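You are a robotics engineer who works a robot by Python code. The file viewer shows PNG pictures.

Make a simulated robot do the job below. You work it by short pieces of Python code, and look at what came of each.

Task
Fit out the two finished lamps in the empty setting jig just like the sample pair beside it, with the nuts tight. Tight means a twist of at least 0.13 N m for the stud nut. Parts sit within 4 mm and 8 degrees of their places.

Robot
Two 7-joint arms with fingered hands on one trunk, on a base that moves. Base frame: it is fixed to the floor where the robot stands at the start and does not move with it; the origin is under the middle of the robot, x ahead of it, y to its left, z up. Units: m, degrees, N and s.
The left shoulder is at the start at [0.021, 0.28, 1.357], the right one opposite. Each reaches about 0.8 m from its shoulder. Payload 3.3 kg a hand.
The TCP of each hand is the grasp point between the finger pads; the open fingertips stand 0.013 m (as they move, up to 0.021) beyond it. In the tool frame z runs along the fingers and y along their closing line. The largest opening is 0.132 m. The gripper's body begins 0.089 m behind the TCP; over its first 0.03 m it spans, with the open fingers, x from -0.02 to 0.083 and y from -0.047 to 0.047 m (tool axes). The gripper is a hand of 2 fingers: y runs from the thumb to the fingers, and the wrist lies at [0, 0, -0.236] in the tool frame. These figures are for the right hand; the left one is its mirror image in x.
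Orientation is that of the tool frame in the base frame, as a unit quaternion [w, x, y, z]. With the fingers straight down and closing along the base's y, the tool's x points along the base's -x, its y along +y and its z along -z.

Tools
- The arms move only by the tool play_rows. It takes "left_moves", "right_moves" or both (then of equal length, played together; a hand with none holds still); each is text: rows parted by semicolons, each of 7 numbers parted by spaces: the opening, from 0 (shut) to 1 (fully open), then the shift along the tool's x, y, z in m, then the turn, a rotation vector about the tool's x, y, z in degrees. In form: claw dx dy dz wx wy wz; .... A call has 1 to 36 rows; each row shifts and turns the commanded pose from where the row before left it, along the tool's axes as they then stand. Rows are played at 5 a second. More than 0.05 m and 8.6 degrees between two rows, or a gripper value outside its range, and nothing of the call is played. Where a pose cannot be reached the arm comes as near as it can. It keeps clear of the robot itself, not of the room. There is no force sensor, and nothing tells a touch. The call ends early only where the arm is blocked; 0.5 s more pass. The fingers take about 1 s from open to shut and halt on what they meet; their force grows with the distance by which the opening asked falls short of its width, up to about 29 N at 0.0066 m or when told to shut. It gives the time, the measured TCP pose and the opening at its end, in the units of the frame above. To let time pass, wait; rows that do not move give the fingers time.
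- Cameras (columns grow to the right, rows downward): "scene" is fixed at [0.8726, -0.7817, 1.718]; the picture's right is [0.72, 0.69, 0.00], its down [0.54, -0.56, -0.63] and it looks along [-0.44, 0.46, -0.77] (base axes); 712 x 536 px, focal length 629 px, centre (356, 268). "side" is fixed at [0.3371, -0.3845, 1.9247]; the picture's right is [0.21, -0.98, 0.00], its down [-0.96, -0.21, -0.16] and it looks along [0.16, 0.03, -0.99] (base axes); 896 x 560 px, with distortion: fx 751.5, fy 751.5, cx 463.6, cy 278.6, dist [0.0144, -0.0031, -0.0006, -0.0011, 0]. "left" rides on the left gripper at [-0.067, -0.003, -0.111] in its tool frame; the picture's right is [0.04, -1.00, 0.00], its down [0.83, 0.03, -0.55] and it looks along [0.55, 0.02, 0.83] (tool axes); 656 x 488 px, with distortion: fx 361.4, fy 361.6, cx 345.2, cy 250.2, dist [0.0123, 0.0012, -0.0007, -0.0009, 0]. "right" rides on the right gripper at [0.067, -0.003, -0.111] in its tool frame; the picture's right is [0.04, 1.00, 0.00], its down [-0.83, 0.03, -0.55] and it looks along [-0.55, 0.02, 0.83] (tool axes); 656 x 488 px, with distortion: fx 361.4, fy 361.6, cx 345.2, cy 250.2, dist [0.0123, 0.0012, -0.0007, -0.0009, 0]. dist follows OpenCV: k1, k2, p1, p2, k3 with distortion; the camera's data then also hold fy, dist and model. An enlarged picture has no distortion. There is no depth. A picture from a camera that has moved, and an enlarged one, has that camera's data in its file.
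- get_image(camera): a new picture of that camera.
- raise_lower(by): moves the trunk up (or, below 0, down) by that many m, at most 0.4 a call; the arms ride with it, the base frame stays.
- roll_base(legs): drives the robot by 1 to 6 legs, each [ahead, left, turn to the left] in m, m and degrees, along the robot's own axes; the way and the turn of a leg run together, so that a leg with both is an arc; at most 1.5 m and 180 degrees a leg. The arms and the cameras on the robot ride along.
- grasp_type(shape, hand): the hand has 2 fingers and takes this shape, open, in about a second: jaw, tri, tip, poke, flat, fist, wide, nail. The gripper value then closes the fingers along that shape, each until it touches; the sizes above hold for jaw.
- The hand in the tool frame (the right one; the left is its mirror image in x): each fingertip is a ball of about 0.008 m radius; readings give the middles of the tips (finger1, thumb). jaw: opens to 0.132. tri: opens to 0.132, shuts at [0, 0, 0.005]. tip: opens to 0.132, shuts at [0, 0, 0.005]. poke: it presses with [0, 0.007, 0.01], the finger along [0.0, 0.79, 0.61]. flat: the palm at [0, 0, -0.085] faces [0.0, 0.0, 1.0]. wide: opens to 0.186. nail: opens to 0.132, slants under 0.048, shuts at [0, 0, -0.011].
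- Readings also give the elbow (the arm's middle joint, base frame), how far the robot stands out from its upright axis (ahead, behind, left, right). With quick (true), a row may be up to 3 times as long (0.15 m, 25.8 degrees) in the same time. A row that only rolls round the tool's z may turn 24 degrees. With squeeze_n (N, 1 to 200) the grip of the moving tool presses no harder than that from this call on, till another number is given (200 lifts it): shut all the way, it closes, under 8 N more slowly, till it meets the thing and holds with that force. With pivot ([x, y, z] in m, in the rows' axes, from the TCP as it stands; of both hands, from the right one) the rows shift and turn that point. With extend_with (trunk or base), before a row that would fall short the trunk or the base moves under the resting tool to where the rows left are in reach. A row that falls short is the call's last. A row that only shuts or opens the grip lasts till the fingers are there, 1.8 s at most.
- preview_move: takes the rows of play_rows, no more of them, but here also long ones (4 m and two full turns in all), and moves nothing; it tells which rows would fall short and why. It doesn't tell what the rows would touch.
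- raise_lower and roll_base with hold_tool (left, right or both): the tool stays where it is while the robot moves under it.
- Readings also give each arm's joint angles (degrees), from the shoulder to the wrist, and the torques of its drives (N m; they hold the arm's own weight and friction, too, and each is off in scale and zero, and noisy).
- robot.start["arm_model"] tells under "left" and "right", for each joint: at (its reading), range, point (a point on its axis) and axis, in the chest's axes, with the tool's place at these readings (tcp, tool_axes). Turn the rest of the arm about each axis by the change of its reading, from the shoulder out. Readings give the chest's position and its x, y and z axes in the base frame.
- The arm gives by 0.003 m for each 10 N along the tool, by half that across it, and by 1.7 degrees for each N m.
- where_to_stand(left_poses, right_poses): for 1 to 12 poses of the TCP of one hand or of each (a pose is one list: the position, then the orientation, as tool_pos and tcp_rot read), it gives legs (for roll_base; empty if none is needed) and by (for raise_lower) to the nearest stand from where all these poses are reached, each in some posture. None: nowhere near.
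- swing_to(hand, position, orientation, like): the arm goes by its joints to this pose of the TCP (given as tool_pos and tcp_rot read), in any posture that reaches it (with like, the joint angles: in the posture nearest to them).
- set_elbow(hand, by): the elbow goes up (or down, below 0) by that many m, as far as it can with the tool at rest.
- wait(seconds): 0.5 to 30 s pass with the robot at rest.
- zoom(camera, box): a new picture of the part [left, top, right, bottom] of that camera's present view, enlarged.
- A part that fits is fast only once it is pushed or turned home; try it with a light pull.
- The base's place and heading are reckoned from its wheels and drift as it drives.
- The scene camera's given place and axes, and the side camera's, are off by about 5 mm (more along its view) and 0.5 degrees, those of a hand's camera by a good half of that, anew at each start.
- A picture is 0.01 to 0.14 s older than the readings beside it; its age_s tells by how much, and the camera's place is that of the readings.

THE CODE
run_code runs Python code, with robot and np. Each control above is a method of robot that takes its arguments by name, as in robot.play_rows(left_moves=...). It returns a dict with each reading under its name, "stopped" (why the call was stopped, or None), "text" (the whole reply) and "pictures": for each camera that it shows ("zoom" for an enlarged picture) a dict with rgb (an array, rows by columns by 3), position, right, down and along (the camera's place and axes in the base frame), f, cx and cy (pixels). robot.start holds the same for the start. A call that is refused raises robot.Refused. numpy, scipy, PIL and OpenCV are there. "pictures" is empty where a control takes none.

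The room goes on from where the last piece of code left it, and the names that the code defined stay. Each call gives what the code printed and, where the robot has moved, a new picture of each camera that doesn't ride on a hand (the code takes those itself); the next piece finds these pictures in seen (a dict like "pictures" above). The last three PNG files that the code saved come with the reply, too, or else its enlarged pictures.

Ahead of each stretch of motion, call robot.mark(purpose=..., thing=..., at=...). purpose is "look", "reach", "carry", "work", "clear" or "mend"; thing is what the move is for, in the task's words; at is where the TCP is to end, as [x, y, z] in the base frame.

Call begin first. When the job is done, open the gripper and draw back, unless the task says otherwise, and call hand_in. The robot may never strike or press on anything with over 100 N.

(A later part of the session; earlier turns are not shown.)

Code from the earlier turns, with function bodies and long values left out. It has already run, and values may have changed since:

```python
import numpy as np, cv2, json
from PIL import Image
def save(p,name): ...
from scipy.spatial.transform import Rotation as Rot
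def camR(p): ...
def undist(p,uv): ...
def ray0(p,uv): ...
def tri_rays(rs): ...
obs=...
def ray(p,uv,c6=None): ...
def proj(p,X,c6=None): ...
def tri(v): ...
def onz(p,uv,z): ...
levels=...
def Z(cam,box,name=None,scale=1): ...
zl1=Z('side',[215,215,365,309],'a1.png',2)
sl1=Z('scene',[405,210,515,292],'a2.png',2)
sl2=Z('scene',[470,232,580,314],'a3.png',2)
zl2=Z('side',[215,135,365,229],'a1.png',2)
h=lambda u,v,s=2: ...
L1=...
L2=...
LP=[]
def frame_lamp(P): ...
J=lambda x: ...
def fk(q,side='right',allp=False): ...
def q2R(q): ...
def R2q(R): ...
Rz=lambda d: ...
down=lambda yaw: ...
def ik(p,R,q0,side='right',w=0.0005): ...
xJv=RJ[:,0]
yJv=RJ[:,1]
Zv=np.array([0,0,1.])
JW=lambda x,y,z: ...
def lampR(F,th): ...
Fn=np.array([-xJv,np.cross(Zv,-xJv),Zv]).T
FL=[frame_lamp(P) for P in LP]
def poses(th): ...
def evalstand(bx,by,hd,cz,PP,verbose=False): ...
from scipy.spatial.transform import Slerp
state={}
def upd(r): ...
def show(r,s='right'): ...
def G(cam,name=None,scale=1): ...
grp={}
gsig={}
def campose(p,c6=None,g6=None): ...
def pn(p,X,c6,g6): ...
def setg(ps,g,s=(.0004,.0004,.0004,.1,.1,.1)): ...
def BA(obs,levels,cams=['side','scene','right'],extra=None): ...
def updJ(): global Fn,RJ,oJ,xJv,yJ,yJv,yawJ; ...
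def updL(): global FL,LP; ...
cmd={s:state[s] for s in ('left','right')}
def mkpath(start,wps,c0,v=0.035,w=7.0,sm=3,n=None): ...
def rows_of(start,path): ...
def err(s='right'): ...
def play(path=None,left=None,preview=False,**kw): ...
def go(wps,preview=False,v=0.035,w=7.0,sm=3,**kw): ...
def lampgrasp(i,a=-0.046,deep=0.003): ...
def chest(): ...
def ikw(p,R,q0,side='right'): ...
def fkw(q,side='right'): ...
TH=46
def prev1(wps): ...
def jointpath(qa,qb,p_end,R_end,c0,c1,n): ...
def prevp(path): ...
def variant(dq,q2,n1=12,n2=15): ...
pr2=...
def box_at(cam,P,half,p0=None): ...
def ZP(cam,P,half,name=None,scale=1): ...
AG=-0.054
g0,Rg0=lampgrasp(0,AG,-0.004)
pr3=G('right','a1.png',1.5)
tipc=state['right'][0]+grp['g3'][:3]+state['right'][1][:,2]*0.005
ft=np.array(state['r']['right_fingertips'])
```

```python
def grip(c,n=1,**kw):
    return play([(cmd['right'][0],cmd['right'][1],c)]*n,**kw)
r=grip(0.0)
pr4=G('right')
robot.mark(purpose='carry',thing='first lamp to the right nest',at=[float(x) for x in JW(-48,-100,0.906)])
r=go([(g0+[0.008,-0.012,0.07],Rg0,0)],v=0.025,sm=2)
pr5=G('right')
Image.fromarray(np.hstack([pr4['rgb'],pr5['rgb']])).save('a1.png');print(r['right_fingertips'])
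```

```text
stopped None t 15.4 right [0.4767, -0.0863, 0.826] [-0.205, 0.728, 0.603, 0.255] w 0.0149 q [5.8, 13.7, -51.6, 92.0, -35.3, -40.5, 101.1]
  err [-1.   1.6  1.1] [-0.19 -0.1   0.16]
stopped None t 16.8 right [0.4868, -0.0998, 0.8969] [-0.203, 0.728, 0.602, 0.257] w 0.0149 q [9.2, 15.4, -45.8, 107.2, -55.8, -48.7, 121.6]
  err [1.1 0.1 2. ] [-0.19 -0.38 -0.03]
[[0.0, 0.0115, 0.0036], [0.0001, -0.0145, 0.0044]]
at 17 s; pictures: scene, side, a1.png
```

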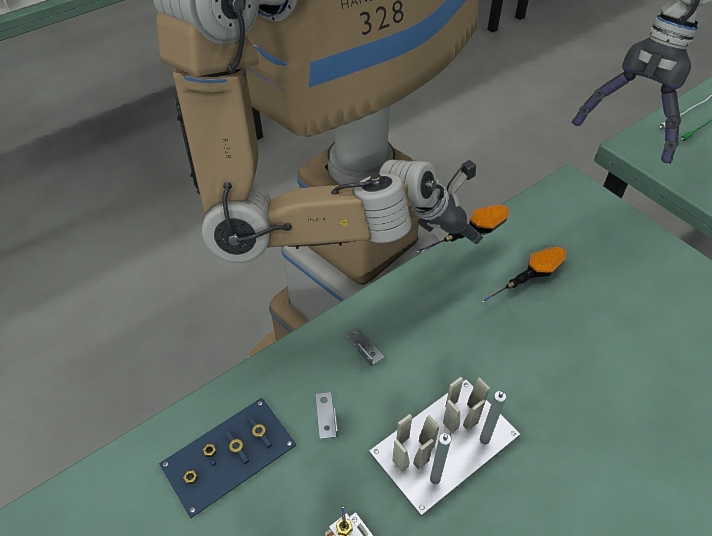

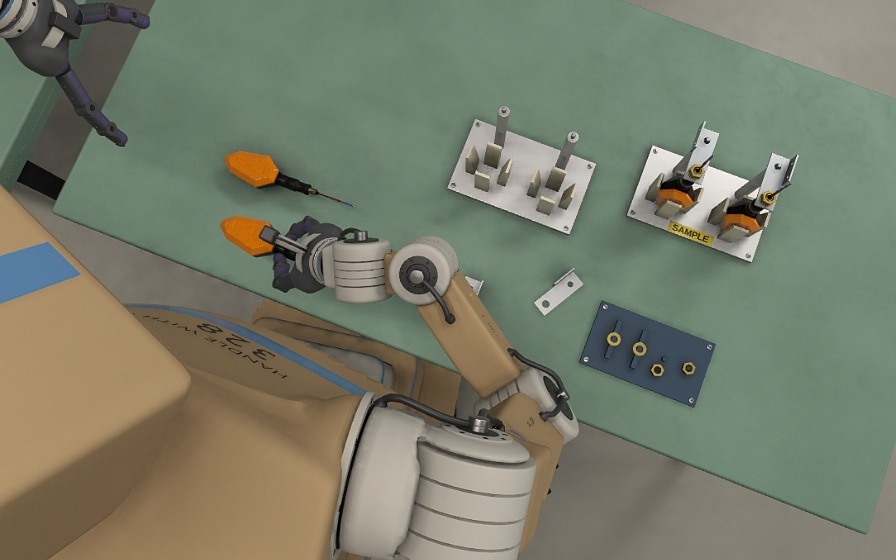

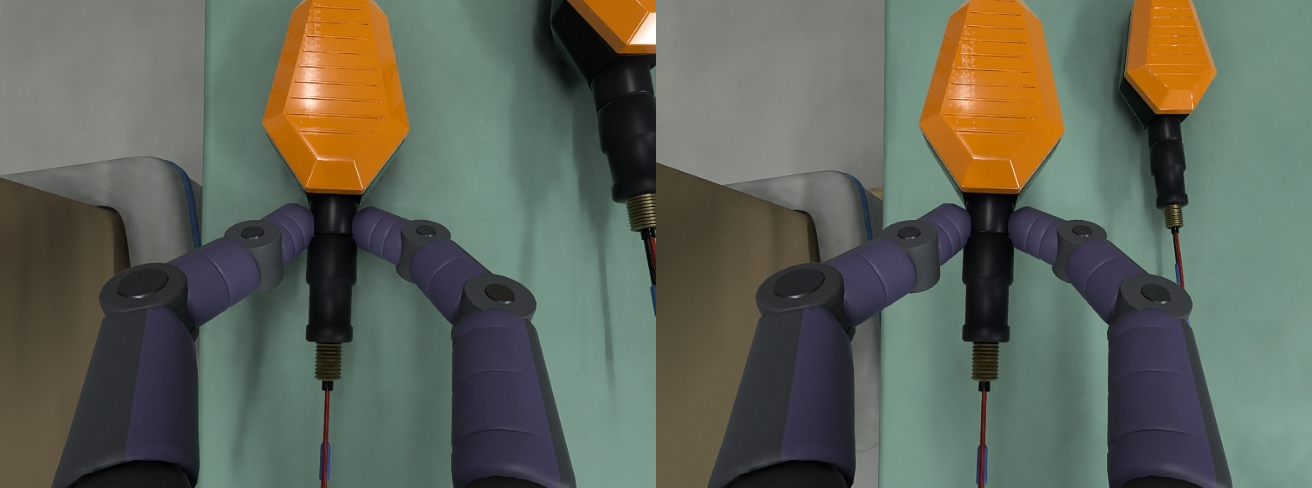

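```python
def inhand(p_tool,R_tool,p,F): return R_tool.T@(p-p_tool),R_tool.T@F
def toolfor(ih,p,F):
    R=F@ih[1].T;return p-R@ih[0],R
ih=inhand(np.array([0.4767,-0.0863,0.826])+grp['g3'][:3],q2R([-0.205,0.728,0.603,0.255]),LP[0]['stud'],FL[0])
print(ih)
ZP0=0.8105
def carry_lamp(yn,via):
    ph,Rh=toolfor(ih,JW(-48,yn,1.048),Fn)
    sl=Slerp([0,1],Rot.from_matrix([cmd['right'][1],Rh]))
    wps=[(np.array(p),sl(t).as_matrix(),0) for p,t in via]+[(ph-xJv*0.025+[0,0,0.008],Rh,0),(ph,Rh,0,0.015)]
    return mkpath(cmd['right'],wps,0,v=0.035,w=7,sm=4)
pth=carry_lamp(-100,[((0.53,-0.22,0.97),0.35),((0.58,-0.37,1.005),0.75)])
for p,R,c in pth[::2]: print(p,'head tip',p+R@(ih[0]-ih[1][:,2]*0.151),'wire',p+R@(ih[0]+ih[1][:,2]*0.066))
t=prevp(pth+[(*toolfor(ih,JW(-48,-100,0.961),Fn),0)]);print(len(pth),t)
if t.startswith('every'):
    r=play(pth)
    pr6=G('right','a1.png',1.5)
    sz=ZP('scene',JW(-48,-100,0.93),80,'a2.png',1.5)
    lz=ZP('left',JW(-48,-100,0.93),110,'a3.png',1.5)
```

```text
(array([-0.0395,  0.0003, -0.0348]), array([[ 0.7173,  0.0033, -0.6968],
       [ 0.0028, -1.    , -0.0018],
       [-0.6968, -0.0006, -0.7173]]))
[ 0.487  -0.1032  0.8969] head tip [ 0.5052 -0.008   0.879 ] wire [ 0.4657 -0.2191  0.9096]
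[ 0.4955 -0.1265  0.9115] head tip [ 0.5068 -0.0318  0.8861] wire [ 0.4834 -0.2424  0.9333]
[ 0.5103 -0.1665  0.9365] head tip [ 0.5108 -0.0758  0.8977] wire [ 0.5123 -0.2785  0.9751]
[ 0.5254 -0.2078  0.9606] head tip [ 0.5174 -0.1249  0.9079] wire [ 0.539  -0.3113  1.0168]
[ 0.5404 -0.2511  0.977 ] head tip [ 0.5267 -0.1791  0.9111] wire [ 0.5621 -0.3418  1.0503]
[ 0.5553 -0.2959  0.9877] head tip [ 0.5393 -0.2373  0.91  ] wire [ 0.5811 -0.3702  1.0764]
[ 0.5705 -0.3405  0.9979] head tip [ 0.5555 -0.2972  0.9106] wire [ 0.5961 -0.396   1.0995]
[ 0.5907 -0.3815  1.0037] head tip [ 0.5801 -0.3543  0.9096] wire [ 0.6119 -0.4168  1.1149]
[ 0.6174 -0.4178  1.004 ] head tip [ 0.6141 -0.4066  0.9061] wire [ 0.6302 -0.4329  1.1209]
[ 0.6446 -0.442   1.0004] head tip [ 0.6475 -0.4405  0.9019] wire [ 0.6503 -0.4446  1.1188]
[ 0.6606 -0.4483  0.9963] head tip [ 0.6647 -0.4486  0.8977] wire [ 0.6647 -0.4486  1.1147]
22 every row is in reach
stopped None t 22.0 right [0.6632, -0.4476, 0.9968] [0.373, 0.071, 0.925, -0.028] w 0.0148 q [85.5, 54.5, -122.2, 127.0, -39.2, -64.8, 60.1]
  err [0.3 1.1 1.3] [ 0.21  0.22 -0.08]
at 22 s; pictures: scene, side, a1.png, a2.png, a3.png
```

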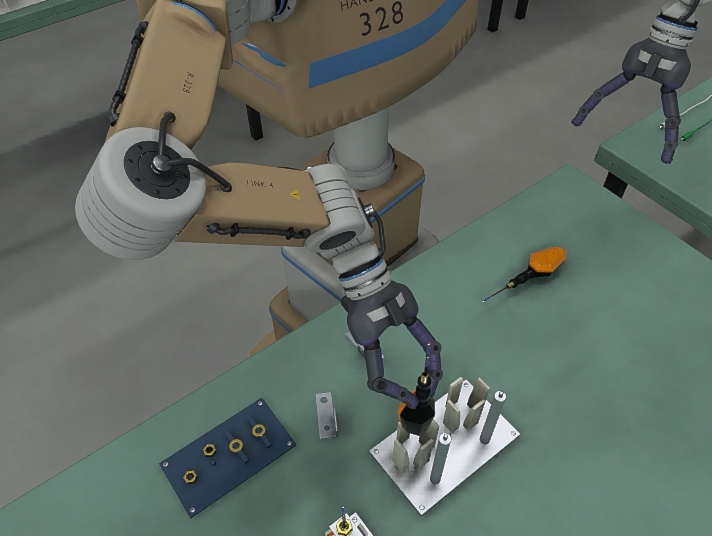

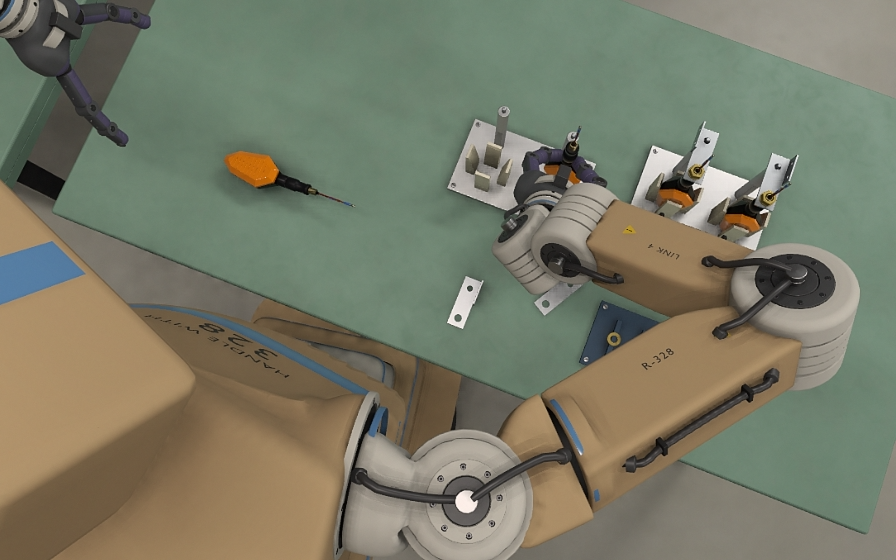

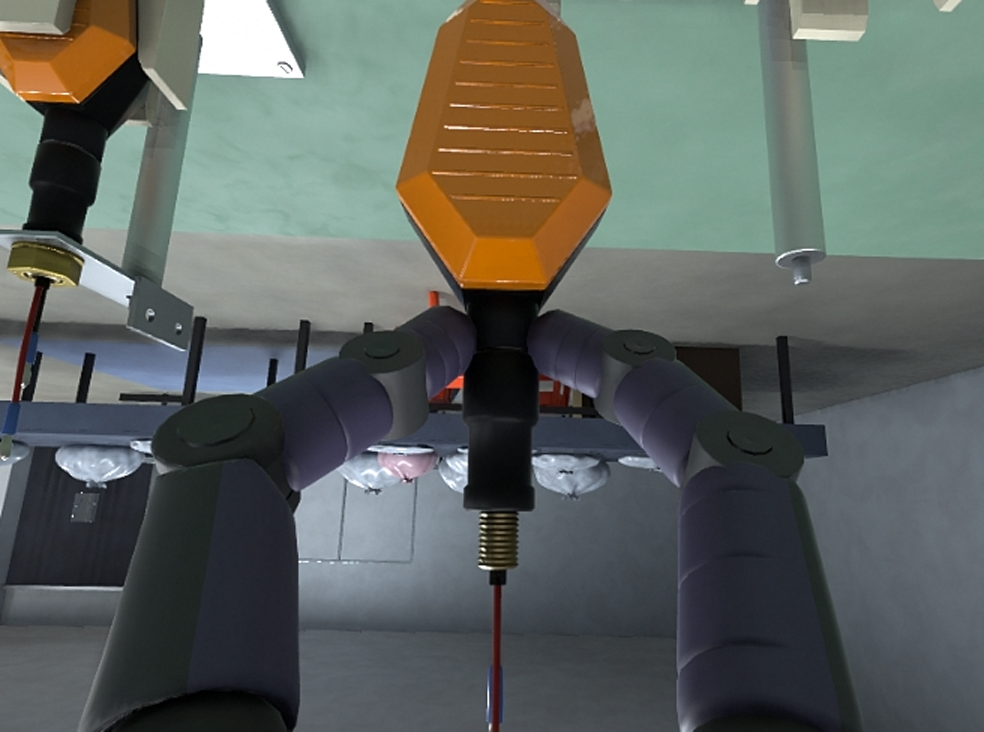

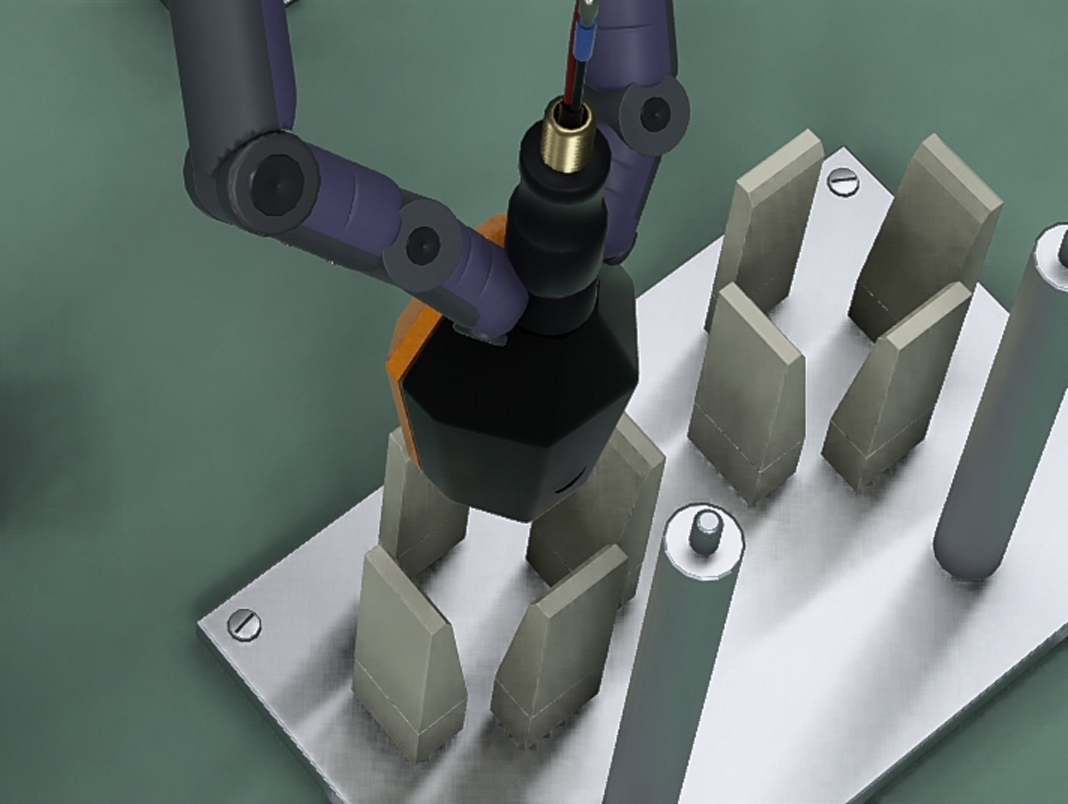

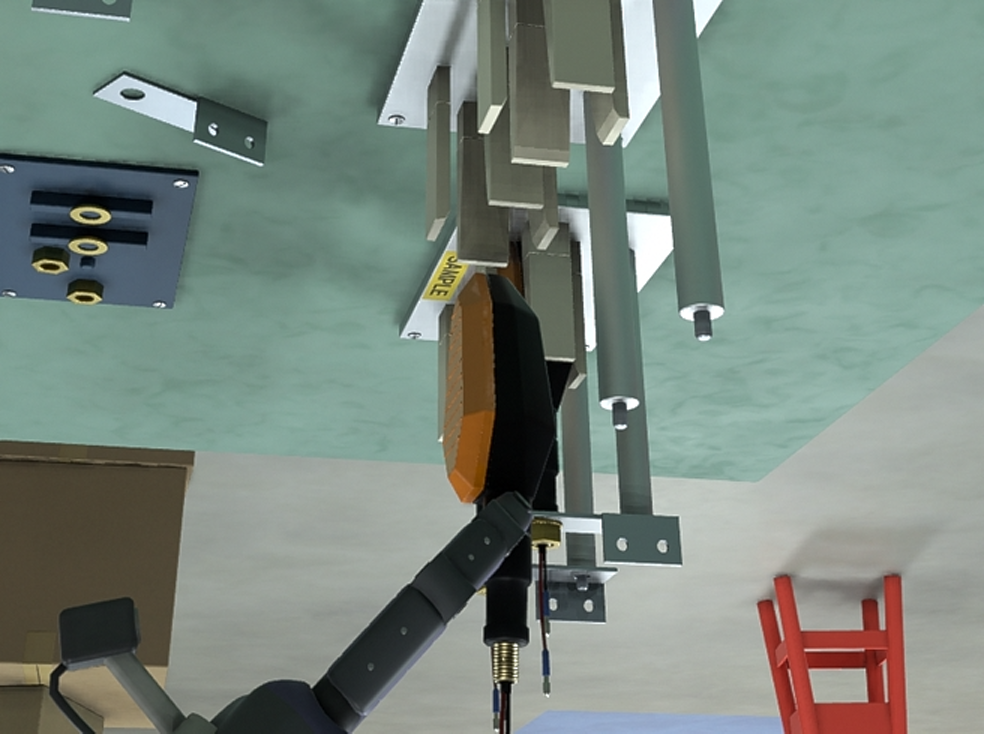

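```python
setg([lz],'gl1',(.0007,.0007,.0007,.12,.12,.12));lzA=lz
for k,uv in {'pinL':(704,337),'pinR':(621,427),'jNR':(396,119),'w1':(90,214),'w2':(88,245),'tFL':(181,184),'tFR':(160,304),'b2big':(133,94),'postL':(701.5,312),'postR':(619.5,404)}.items(): obs[k].append((lz,h(*uv,1.5)))
setg([pr6],'g4',(.0007,.0007,.0007,.12,.12,.12));pr6['sg']=0.5
for k,uv in {'pinL':(801,282),'sFL':(285,67)}.items(): obs[k].append((pr6,h(*uv,1.5)))
CAMS=['side','scene','right','left']
X=BA(obs,levels,CAMS);updJ();updL()
print(J(tri([(sz,h(569,115,1.5)),(lz,h(506,680,1.5))])[0]),tri([(sz,h(569,115,1.5)),(lz,h(506,680,1.5))])[1])
def overlay(p,pts,name,scale=1.5,col=(255,0,0),lines=()):
    im=cv2.resize(p['rgb'],None,fx=scale,fy=scale,interpolation=cv2.INTER_CUBIC).copy()
    for P in pts:
        u=(proj(p,np.array(P))+.5)*scale-.5;cv2.circle(im,(int(u[0]*16),int(u[1]*16)),32,col,-1,cv2.LINE_AA,4)
    for Ls in lines:
        u=(proj(p,np.array(Ls))+.5)*scale-.5;cv2.polylines(im,[np.round(u*16).astype(np.int32)],False,(0,255,255),1,cv2.LINE_AA,4)
    if name: Image.fromarray(im).save(name)
    return im
lampm=np.array([[23,6,-70.4],[23,-6,-70.4],[23,17.5,-86],[23,-17.5,-86],[23,9.5,-133],[23,-9.5,-133],[16.3,26,-86.4],[16.3,-26,-86.4],[16.3,9.5,-63.3],[16.3,-9.5,-63.3],[16.3,4.4,-151],[16.3,-4.4,-151],[16.3,18,-133],[16.3,-18,-133],[0,0,0],[0.7,0,66]])/1000*0.992
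ps=JW(-48,-100,1.048)
pts=ps+lampm@Fn.T
overlay(lz,pts,'a1.png',1.5,lines=[[JW(-48,-100,0.81),JW(-48,-100,1.12)]])
zz=ZP('side',JW(-48,-100,1.0),60);overlay(zz,pts,'a2.png',1.0,lines=[[JW(-48,-100,0.81),JW(-48,-100,1.12)]])
```

```text
side [ 3.7879 -2.095   3.4976] [0.1307 0.0294 0.4444]
scene [1.8994 5.0214 5.705 ] [-0.1451  0.3728  0.2061]
right [ 3.0946 -0.0162 -0.2572] [ 0.2096  0.0914 -0.0515]
left [-1.0436  1.8896  1.2213] [ 0.0758  0.0298 -0.0582]
g0 [ 2.2227 -1.3844  0.303 ] [ 0.0705 -0.0827  0.276 ]
g1 [-0.2106  0.4981 -0.0667] [ 0.0069 -0.0109 -0.029 ]
g2 [-0.1734  0.0345 -0.2789] [0.0643 0.049  0.1236]
g3 [ 0.4909  0.1262 -0.2855] [-0.0135 -0.0311 -0.0517]
gl1 [-0.1143 -0.1636  0.146 ] [-0.0166 -0.0078 -0.0136]
g4 [-0.1487 -0.3742  0.0132] [-0.0022  0.0322 -0.0741]
big L0tFw [2.1 0.4 0.2 0.4]
jig [ 0.7313 -0.3561  0.    ] -8.705097637053171 [  -0.1 -100.3  944.5] [-85.2  42.1 806.6] [  19.1 -142.2  806.7]
[ 0.4679 -0.1368  0.8249] [ 0.4777 -0.0878  0.8188]
[ 0.5908 -0.1047  0.825 ] [ 0.5987 -0.0553  0.8192]
[ -48.  -103.5 1044.5] [np.float64(0.00039436715704661325), np.float64(0.00039436715704650814)]
at 22 s; pictures: a1.png, a2.png
```

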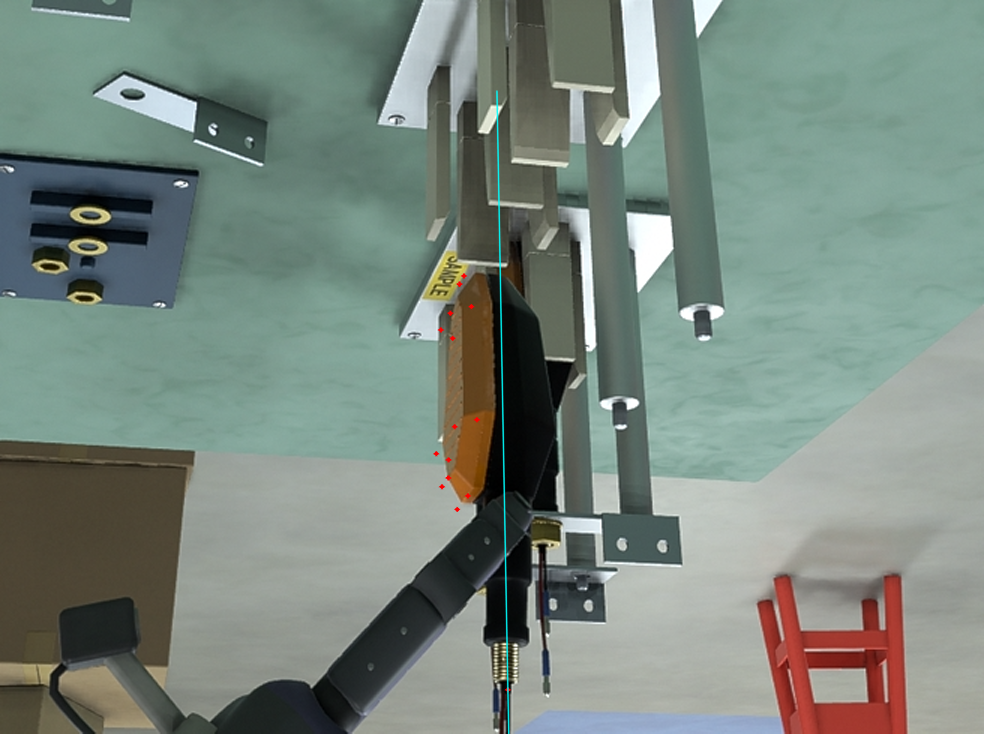

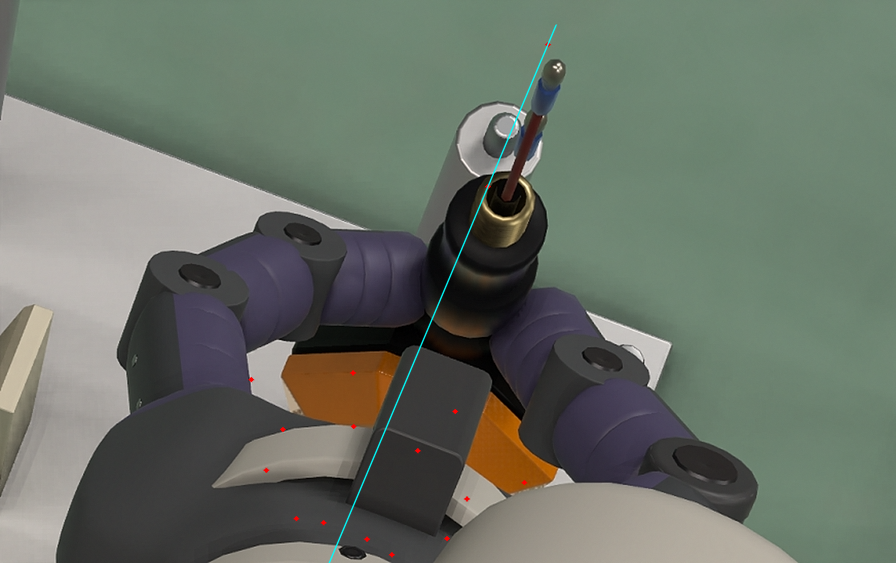

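```python
print(J(tri([(sz,h(569,115,1.5)),(lz,h(506,680,1.5)),(zz,(507,199))])[0]))
p0,R0=cmd['right']
d=yJv*0.003
r=go([(p0+d-[0,0,0.02],R0,0,0.02),(p0+d-[0,0,0.07],R0,0,0.018)],sm=2)
ax=[[JW(-48,-100.3,0.806),JW(-48,-100.3,1.06)]]
pts=JW(-48,-100.3,0.9745)+lampm@Fn.T
sz=ZP('scene',JW(-48,-100,0.90),55);overlay(sz,[pts[-2]],'a1.png',1.5,lines=ax)
lz=ZP('left',JW(-48,-100,0.91),80);overlay(lz,pts,'a2.png',1.5,lines=ax)
zz=ZP('side',JW(-48,-100,0.93),60);overlay(zz,pts,'a3.png',1.0,lines=ax)
```

```text
[ -47.8 -103.7 1044.7]
stopped None t 23.7 right [0.6642, -0.4452, 0.9268] [0.372, 0.072, 0.925, -0.029] w 0.0148 q [70.4, 52.8, -126.1, 115.8, 2.4, -64.7, 25.7]
  err [0.9 0.5 1.3] [ 0.15  0.33 -0.23]
at 24 s; pictures: scene, side, a1.png, a2.png, a3.png
```

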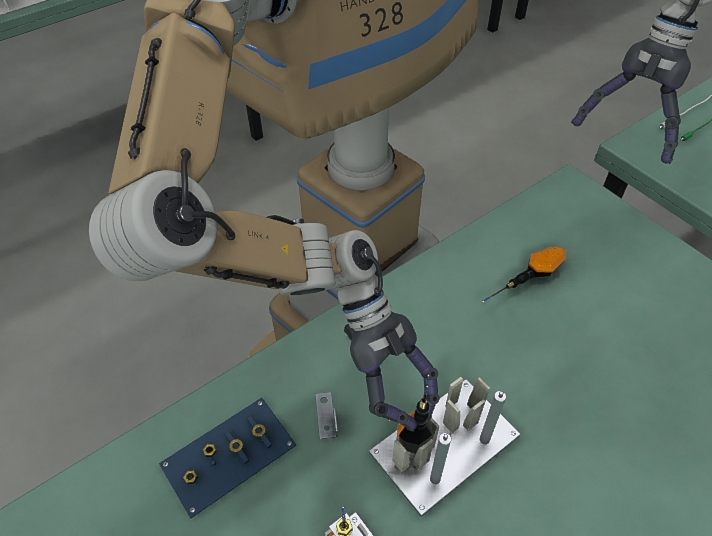

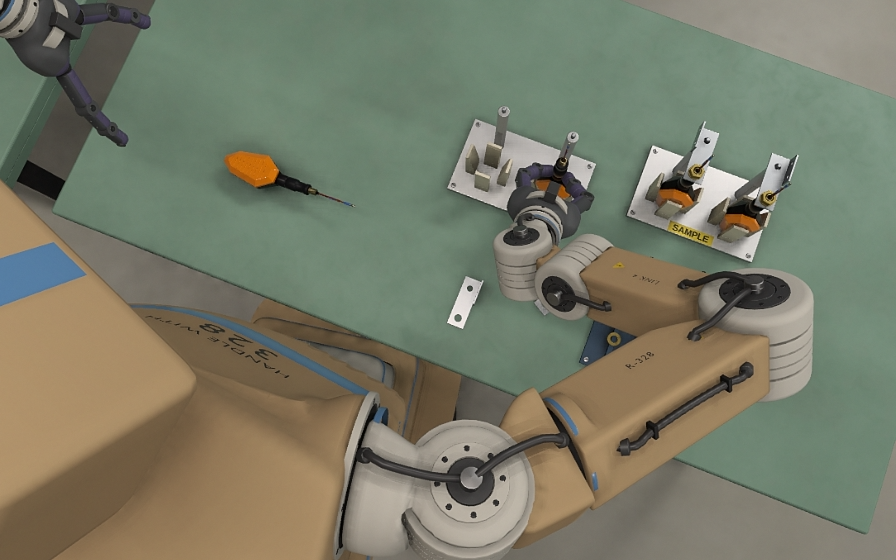

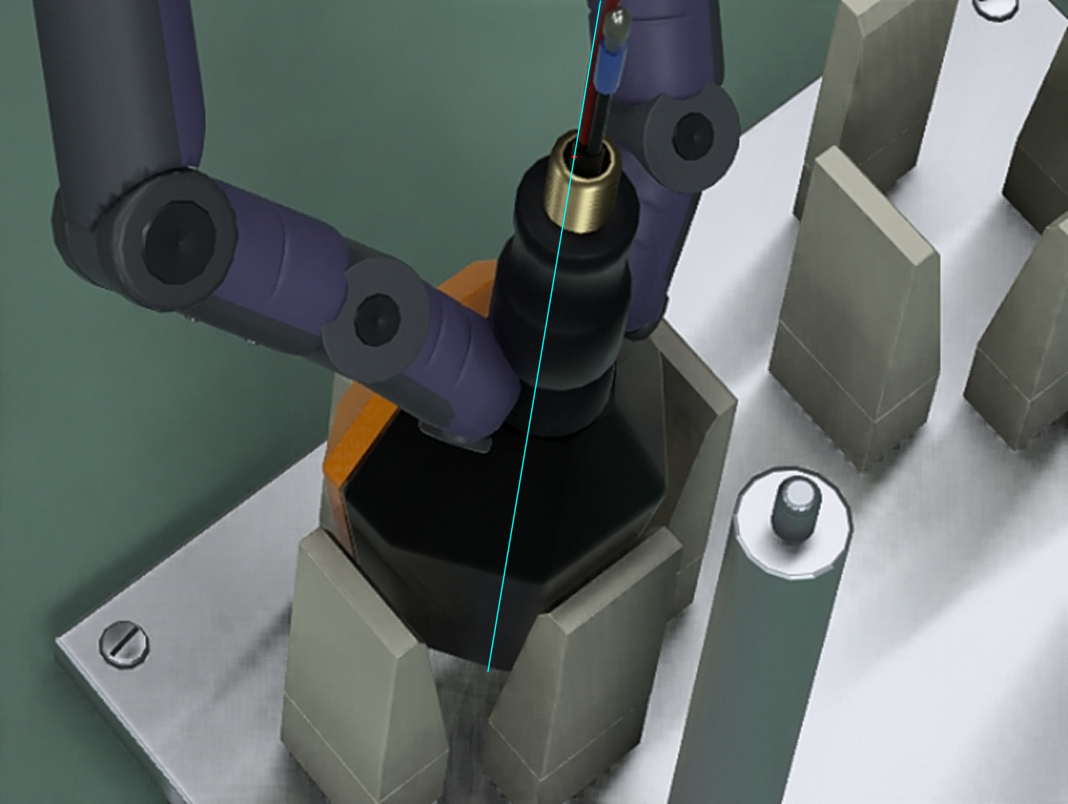

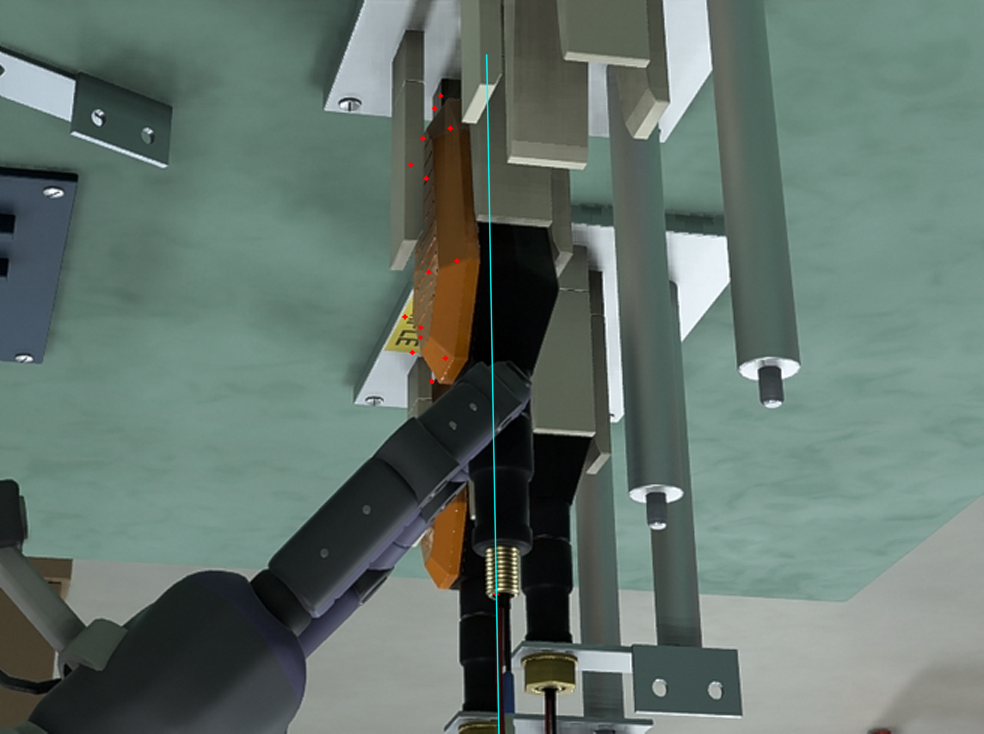

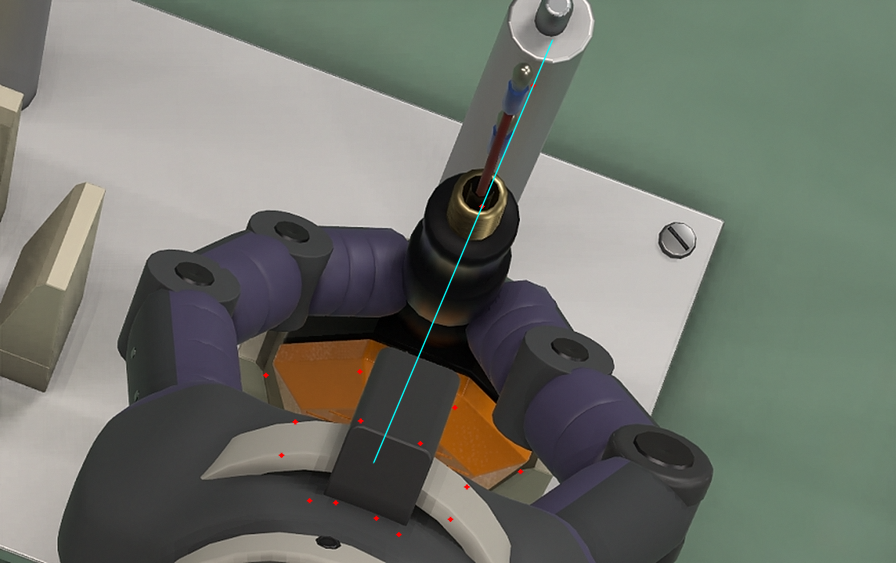

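```python
print(J(tri([(sz,h(584,162,1.5)),(lz,h(504,593,1.5)),(zz,(481,196))])[0]))
p0,R0=cmd['right']
R1=Rot.from_rotvec(yJv*np.radians(1.0)+Zv*np.radians(0.8)).as_matrix()@R0
d=-xJv*0.0027-yJv*0.0004
r=go([(p0+d-[0,0,0.005],R1,0,0.006),(p0+d-[0,0,0.0175],R1,0,0.006)],sm=2)
pts=JW(-48,-100.3,0.9565)+lampm@Fn.T
sz=ZP('scene',JW(-48,-100,0.90),55);overlay(sz,[pts[-2]],'a1.png',1.5,lines=ax)
lz=ZP('left',JW(-48,-100,0.90),80);overlay(lz,pts,'a2.png',1.5,lines=ax)
zz=ZP('side',JW(-48,-100,0.93),60);overlay(zz,pts,'a3.png',1.0,lines=ax)
```

```text
[-46.3 -99.6 974.4]
stopped None t 25.6 right [0.6631, -0.4453, 0.9109] [0.366, 0.064, 0.928, -0.026] w 0.0145 q [65.6, 52.4, -124.2, 112.2, 7.2, -61.9, 20.4]
  err [2.5 0.4 2.9] [ 0.03  0.11 -0.05]
at 26 s; pictures: scene, side, a1.png, a2.png, a3.png
```

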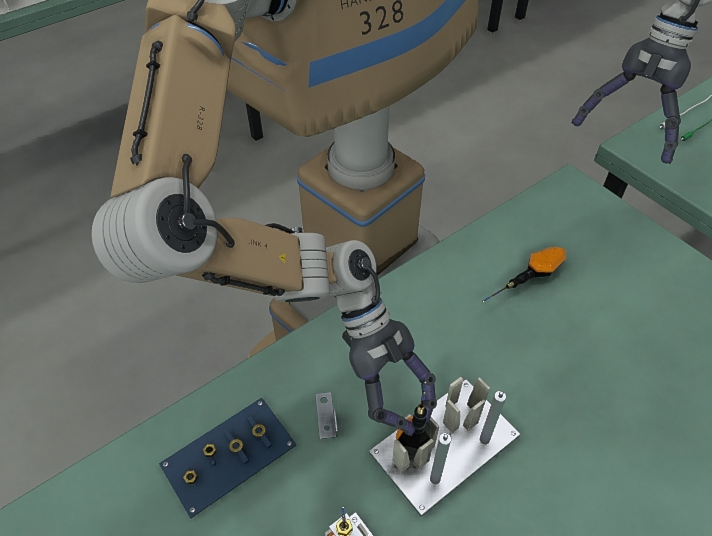

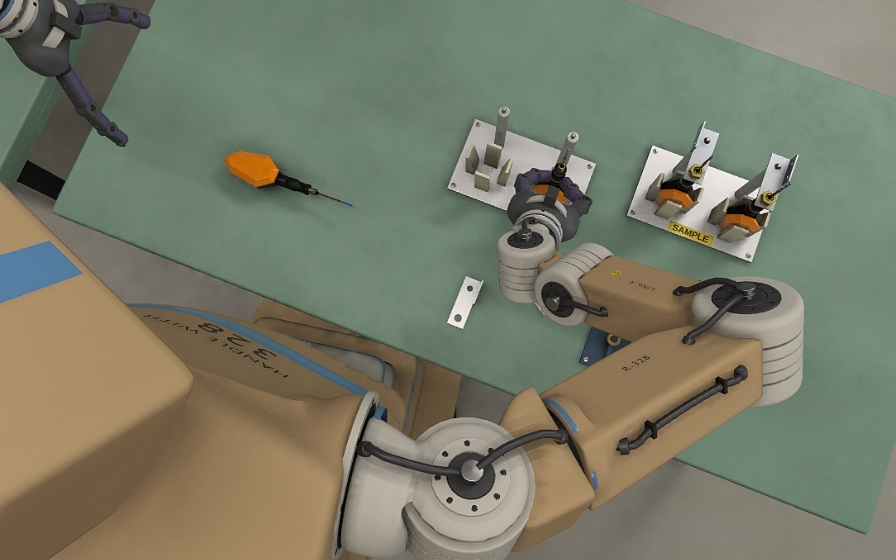

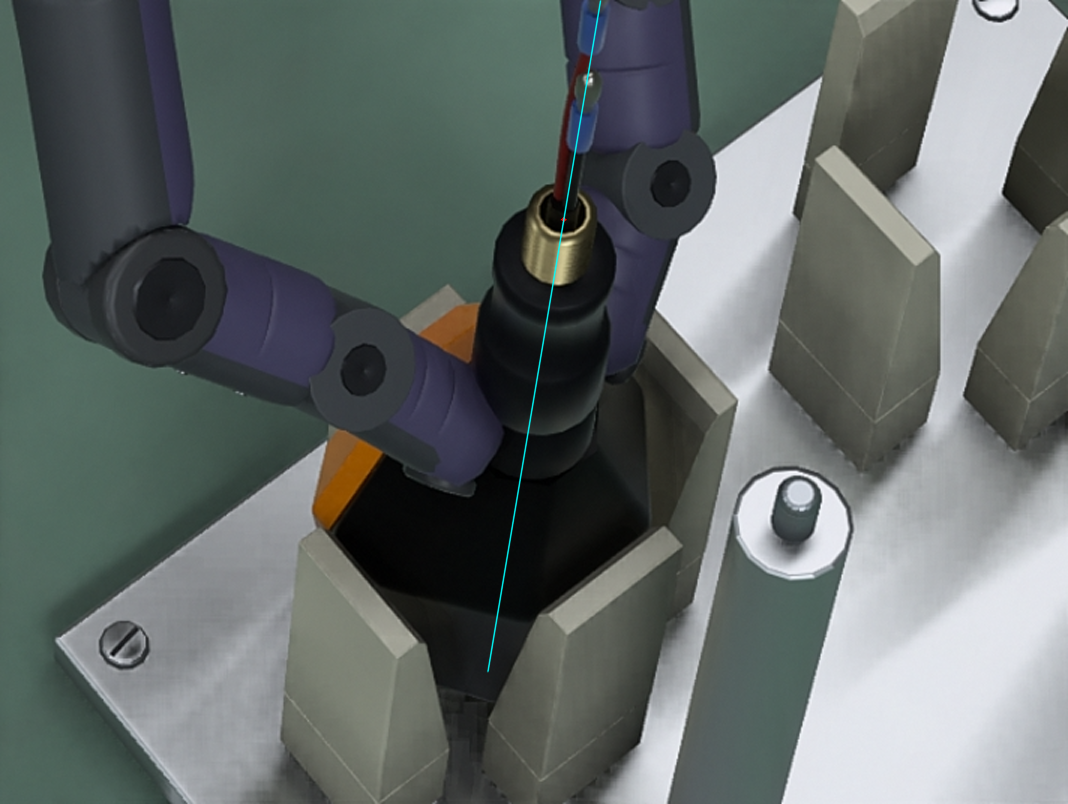

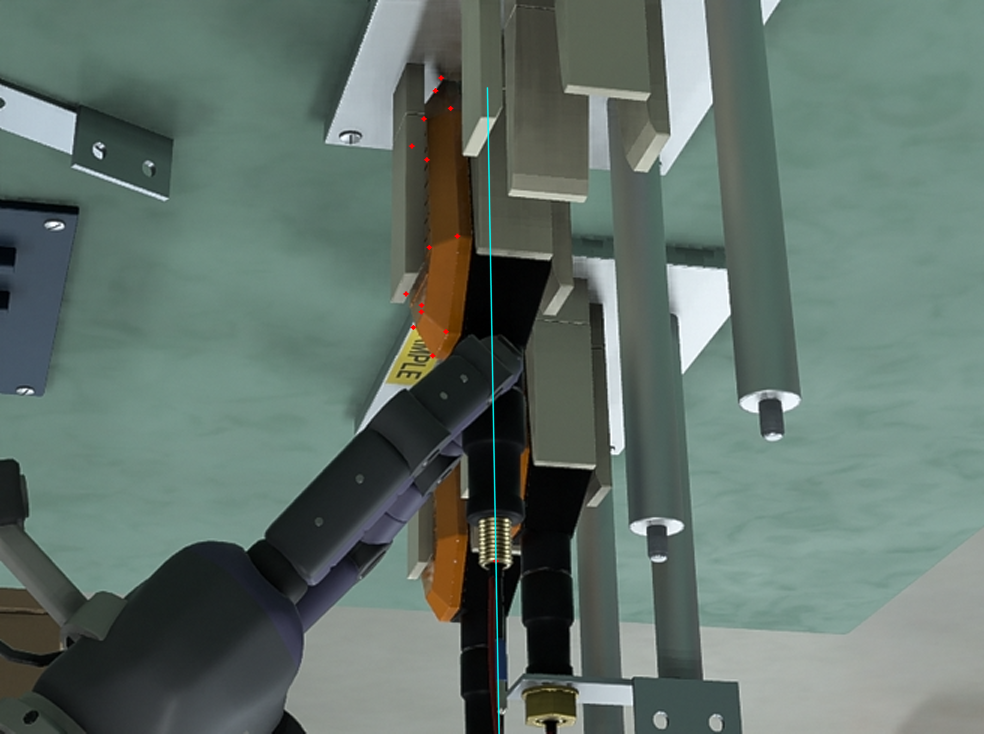

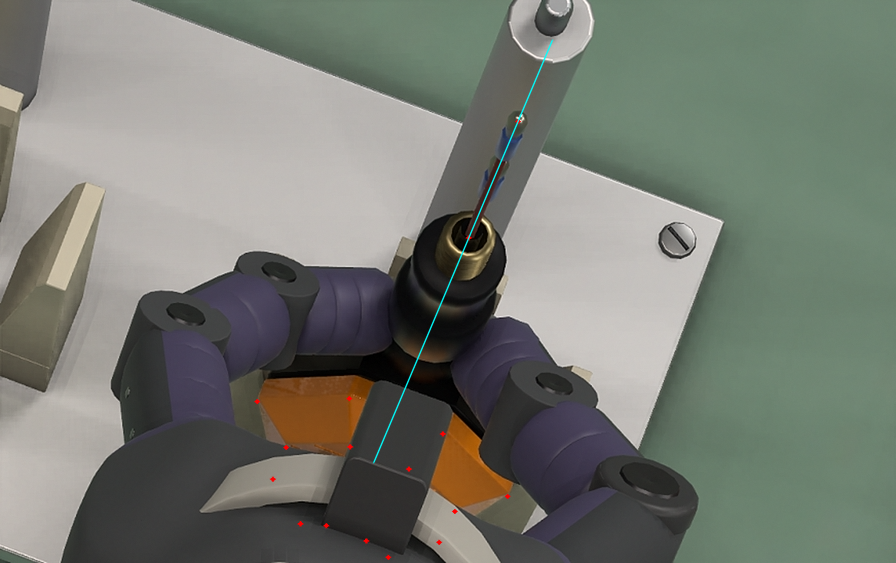

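```python
seat0=(cmd['right'],state['right'])
Rg1=lampR(FL[1],TH)
g1=LP[1]['stud']+FL[1]@(FL[0].T@(g0-LP[0]['stud']))+[-0.0005,0,-0.001]
pre1=g1-Rg1[:,2]*0.06
p0,R0=cmd['right']
sl=Slerp([0,1],Rot.from_matrix([R0,Rg1]))
wps=[(p0-R0[:,2]*0.07,R0,0.38,0.025),(np.array([0.575,-0.36,0.985]),sl(0.3).as_matrix(),0.38),(np.array([0.57,-0.2,0.95]),sl(0.85).as_matrix(),0.38),(g1-Rg1[:,2]*0.11,Rg1,0.38),(pre1,Rg1,0.36,0.025)]
pth=mkpath(cmd['right'],wps,0.33,v=0.04,w=7.5,sm=3)
t=prevp(pth+[(g1,Rg1,0.3)]);print(len(pth),t,g1)
if t.startswith('every'):
    robot.mark(purpose='clear',thing='first lamp',at=[float(x) for x in p0-R0[:,2]*0.07])
    r=grip(0.33)
    robot.mark(purpose='reach',thing='second lamp',at=[float(x) for x in g1])
    r=play(pth)
    pr7=G('right')
    overlay(pr7,[LP[1][k] for k in LP[1]],'a1.png',1.5)
    zz=ZP('side',JW(-48,-100,0.93),60);overlay(zz,pts,'a3.png',1.0,lines=ax)
```

```text
23 every row is in reach [ 0.5982 -0.0554  0.824 ]
stopped None t 26.8 right [0.6633, -0.4464, 0.909] [0.367, 0.064, 0.928, -0.027] w 0.0447 q [65.6, 52.5, -124.2, 112.2, 7.2, -61.9, 20.4]
  err [ 2.7 -0.7  1. ] [-0.08  0.01 -0.09]
stopped None t 32.6 right [0.594, -0.0908, 0.8728] [-0.217, 0.718, 0.614, 0.246] w 0.0486 q [56.0, 16.5, -98.6, 82.2, -29.3, -12.2, 147.5]
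  err [1.2 1.6 1.9] [-0.16  0.27  0.02]
at 33 s; pictures: scene, side, a1.png, a3.png
```

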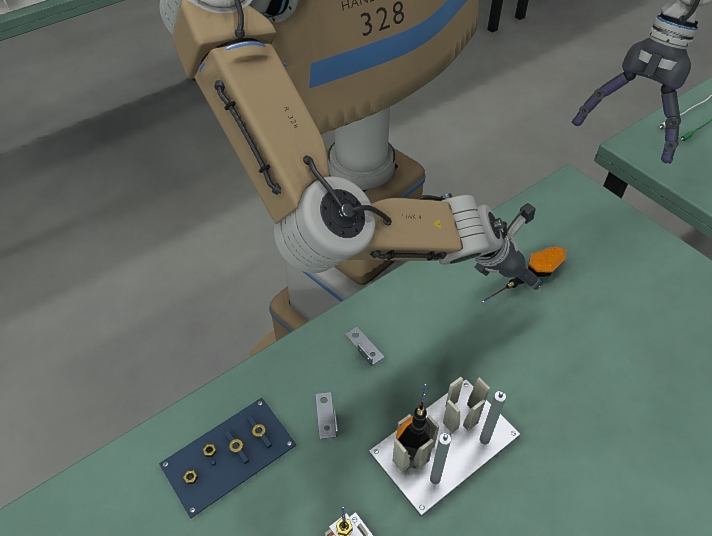

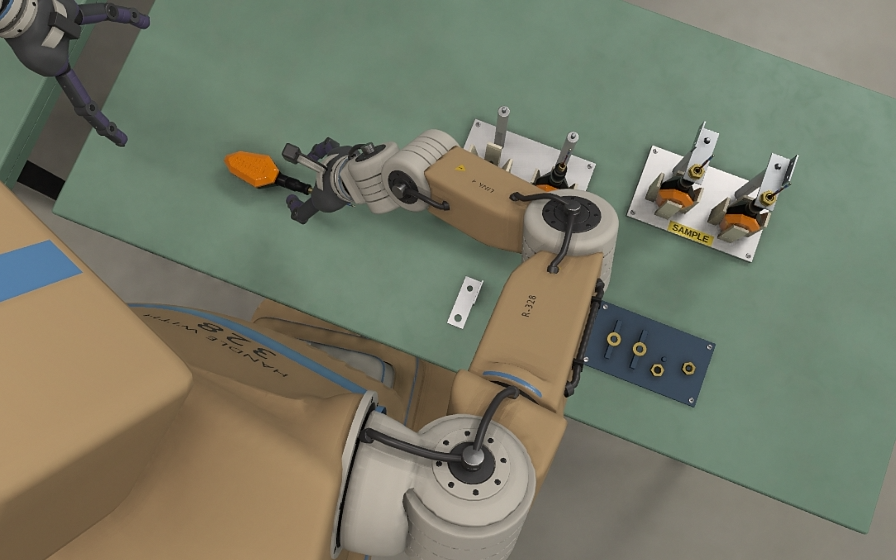

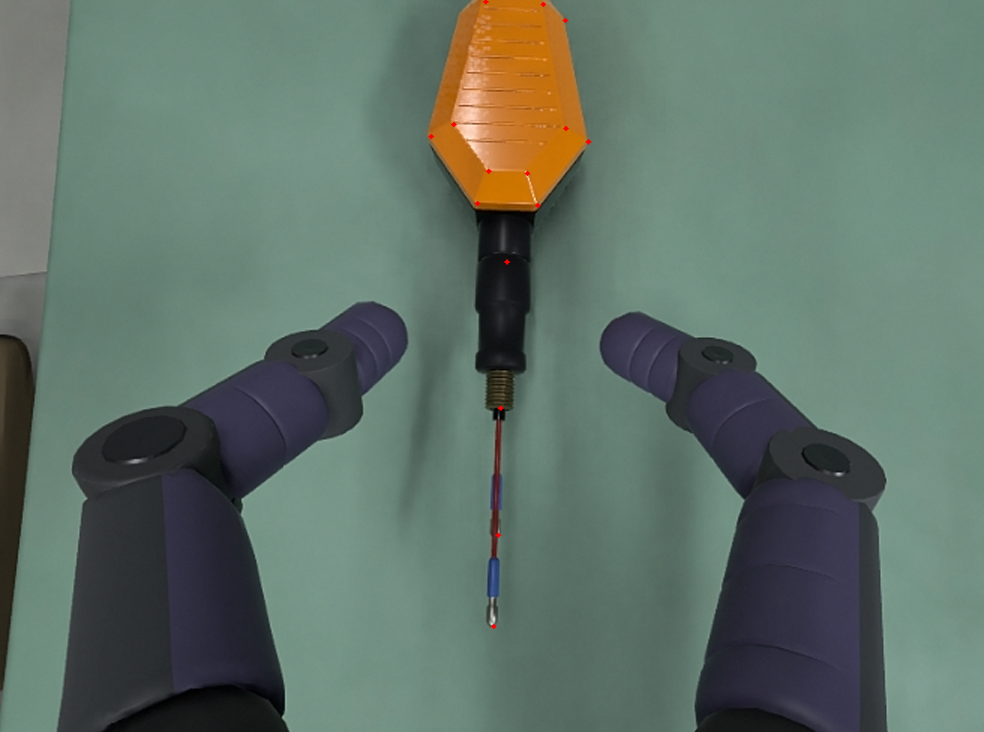

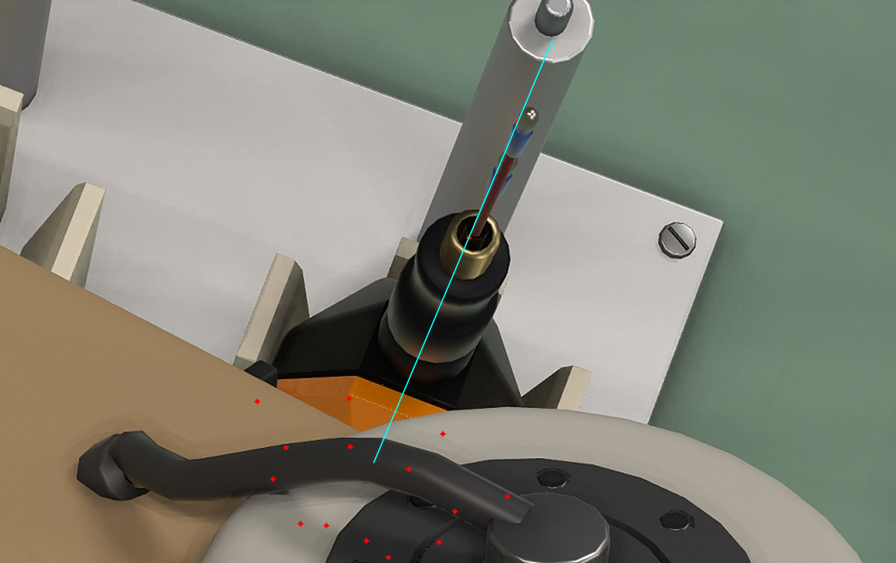

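```python
g1t,Rg1=lampgrasp(1,-0.055,-0.0045);g1=g1t-np.array([0.001,0.0015,0.001]);print(g1)
robot.mark(purpose='reach',thing='second lamp',at=[float(x) for x in g1t])
r=go([(g1-Rg1[:,2]*0.02,Rg1,0.3,0.025),(g1,Rg1,0.26,0.012)],sm=2)
pr8=G('right');im1=overlay(pr8,[LP[1][k] for k in LP[1]],None,1)
tipc=state['right'][0]+state['right'][1][:,2]*0.005
e=(tipc-LP[1]['stud'])@FL[1]*1000;print('tip centre in lamp frame',e)
if abs(e[0])<2.5 and abs(e[1])<2.5:
    r=grip(0.0)
    ih=inhand(*state['right'],LP[1]['stud'],FL[1]);print(ih)
    pr9=G('right');im2=overlay(pr9,[LP[1][k] for k in LP[1]],None,1)
    Image.fromarray(np.hstack([im1,im2])).save('a1.png')
```

```text
[ 0.5977 -0.055   0.8206]
stopped None t 34.1 right [0.5984, -0.0559, 0.8197] [-0.216, 0.718, 0.614, 0.246] w 0.0338 q [50.5, 4.8, -99.8, 61.4, -25.1, -6.0, 141.3]
  err [ 0.7 -0.9 -0.9] [-0.24  0.2  -0.  ]
tip centre in lamp frame [ -2.267   -0.1085 -53.2009]
stopped None t 35.8 right [0.5984, -0.0558, 0.8197] [-0.216, 0.718, 0.614, 0.246] w 0.0139 q [50.5, 4.8, -99.8, 61.5, -25.1, -6.1, 141.3]
  err [ 0.7 -0.8 -0.9] [-0.24  0.2  -0.  ]
(array([-0.0356, -0.0001, -0.0347]), array([[ 0.716 , -0.0019, -0.6981],
       [-0.0029, -1.    , -0.0003],
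       [-0.698 ,  0.0022, -0.716 ]]))
at 36 s; pictures: scene, side, a1.png
```

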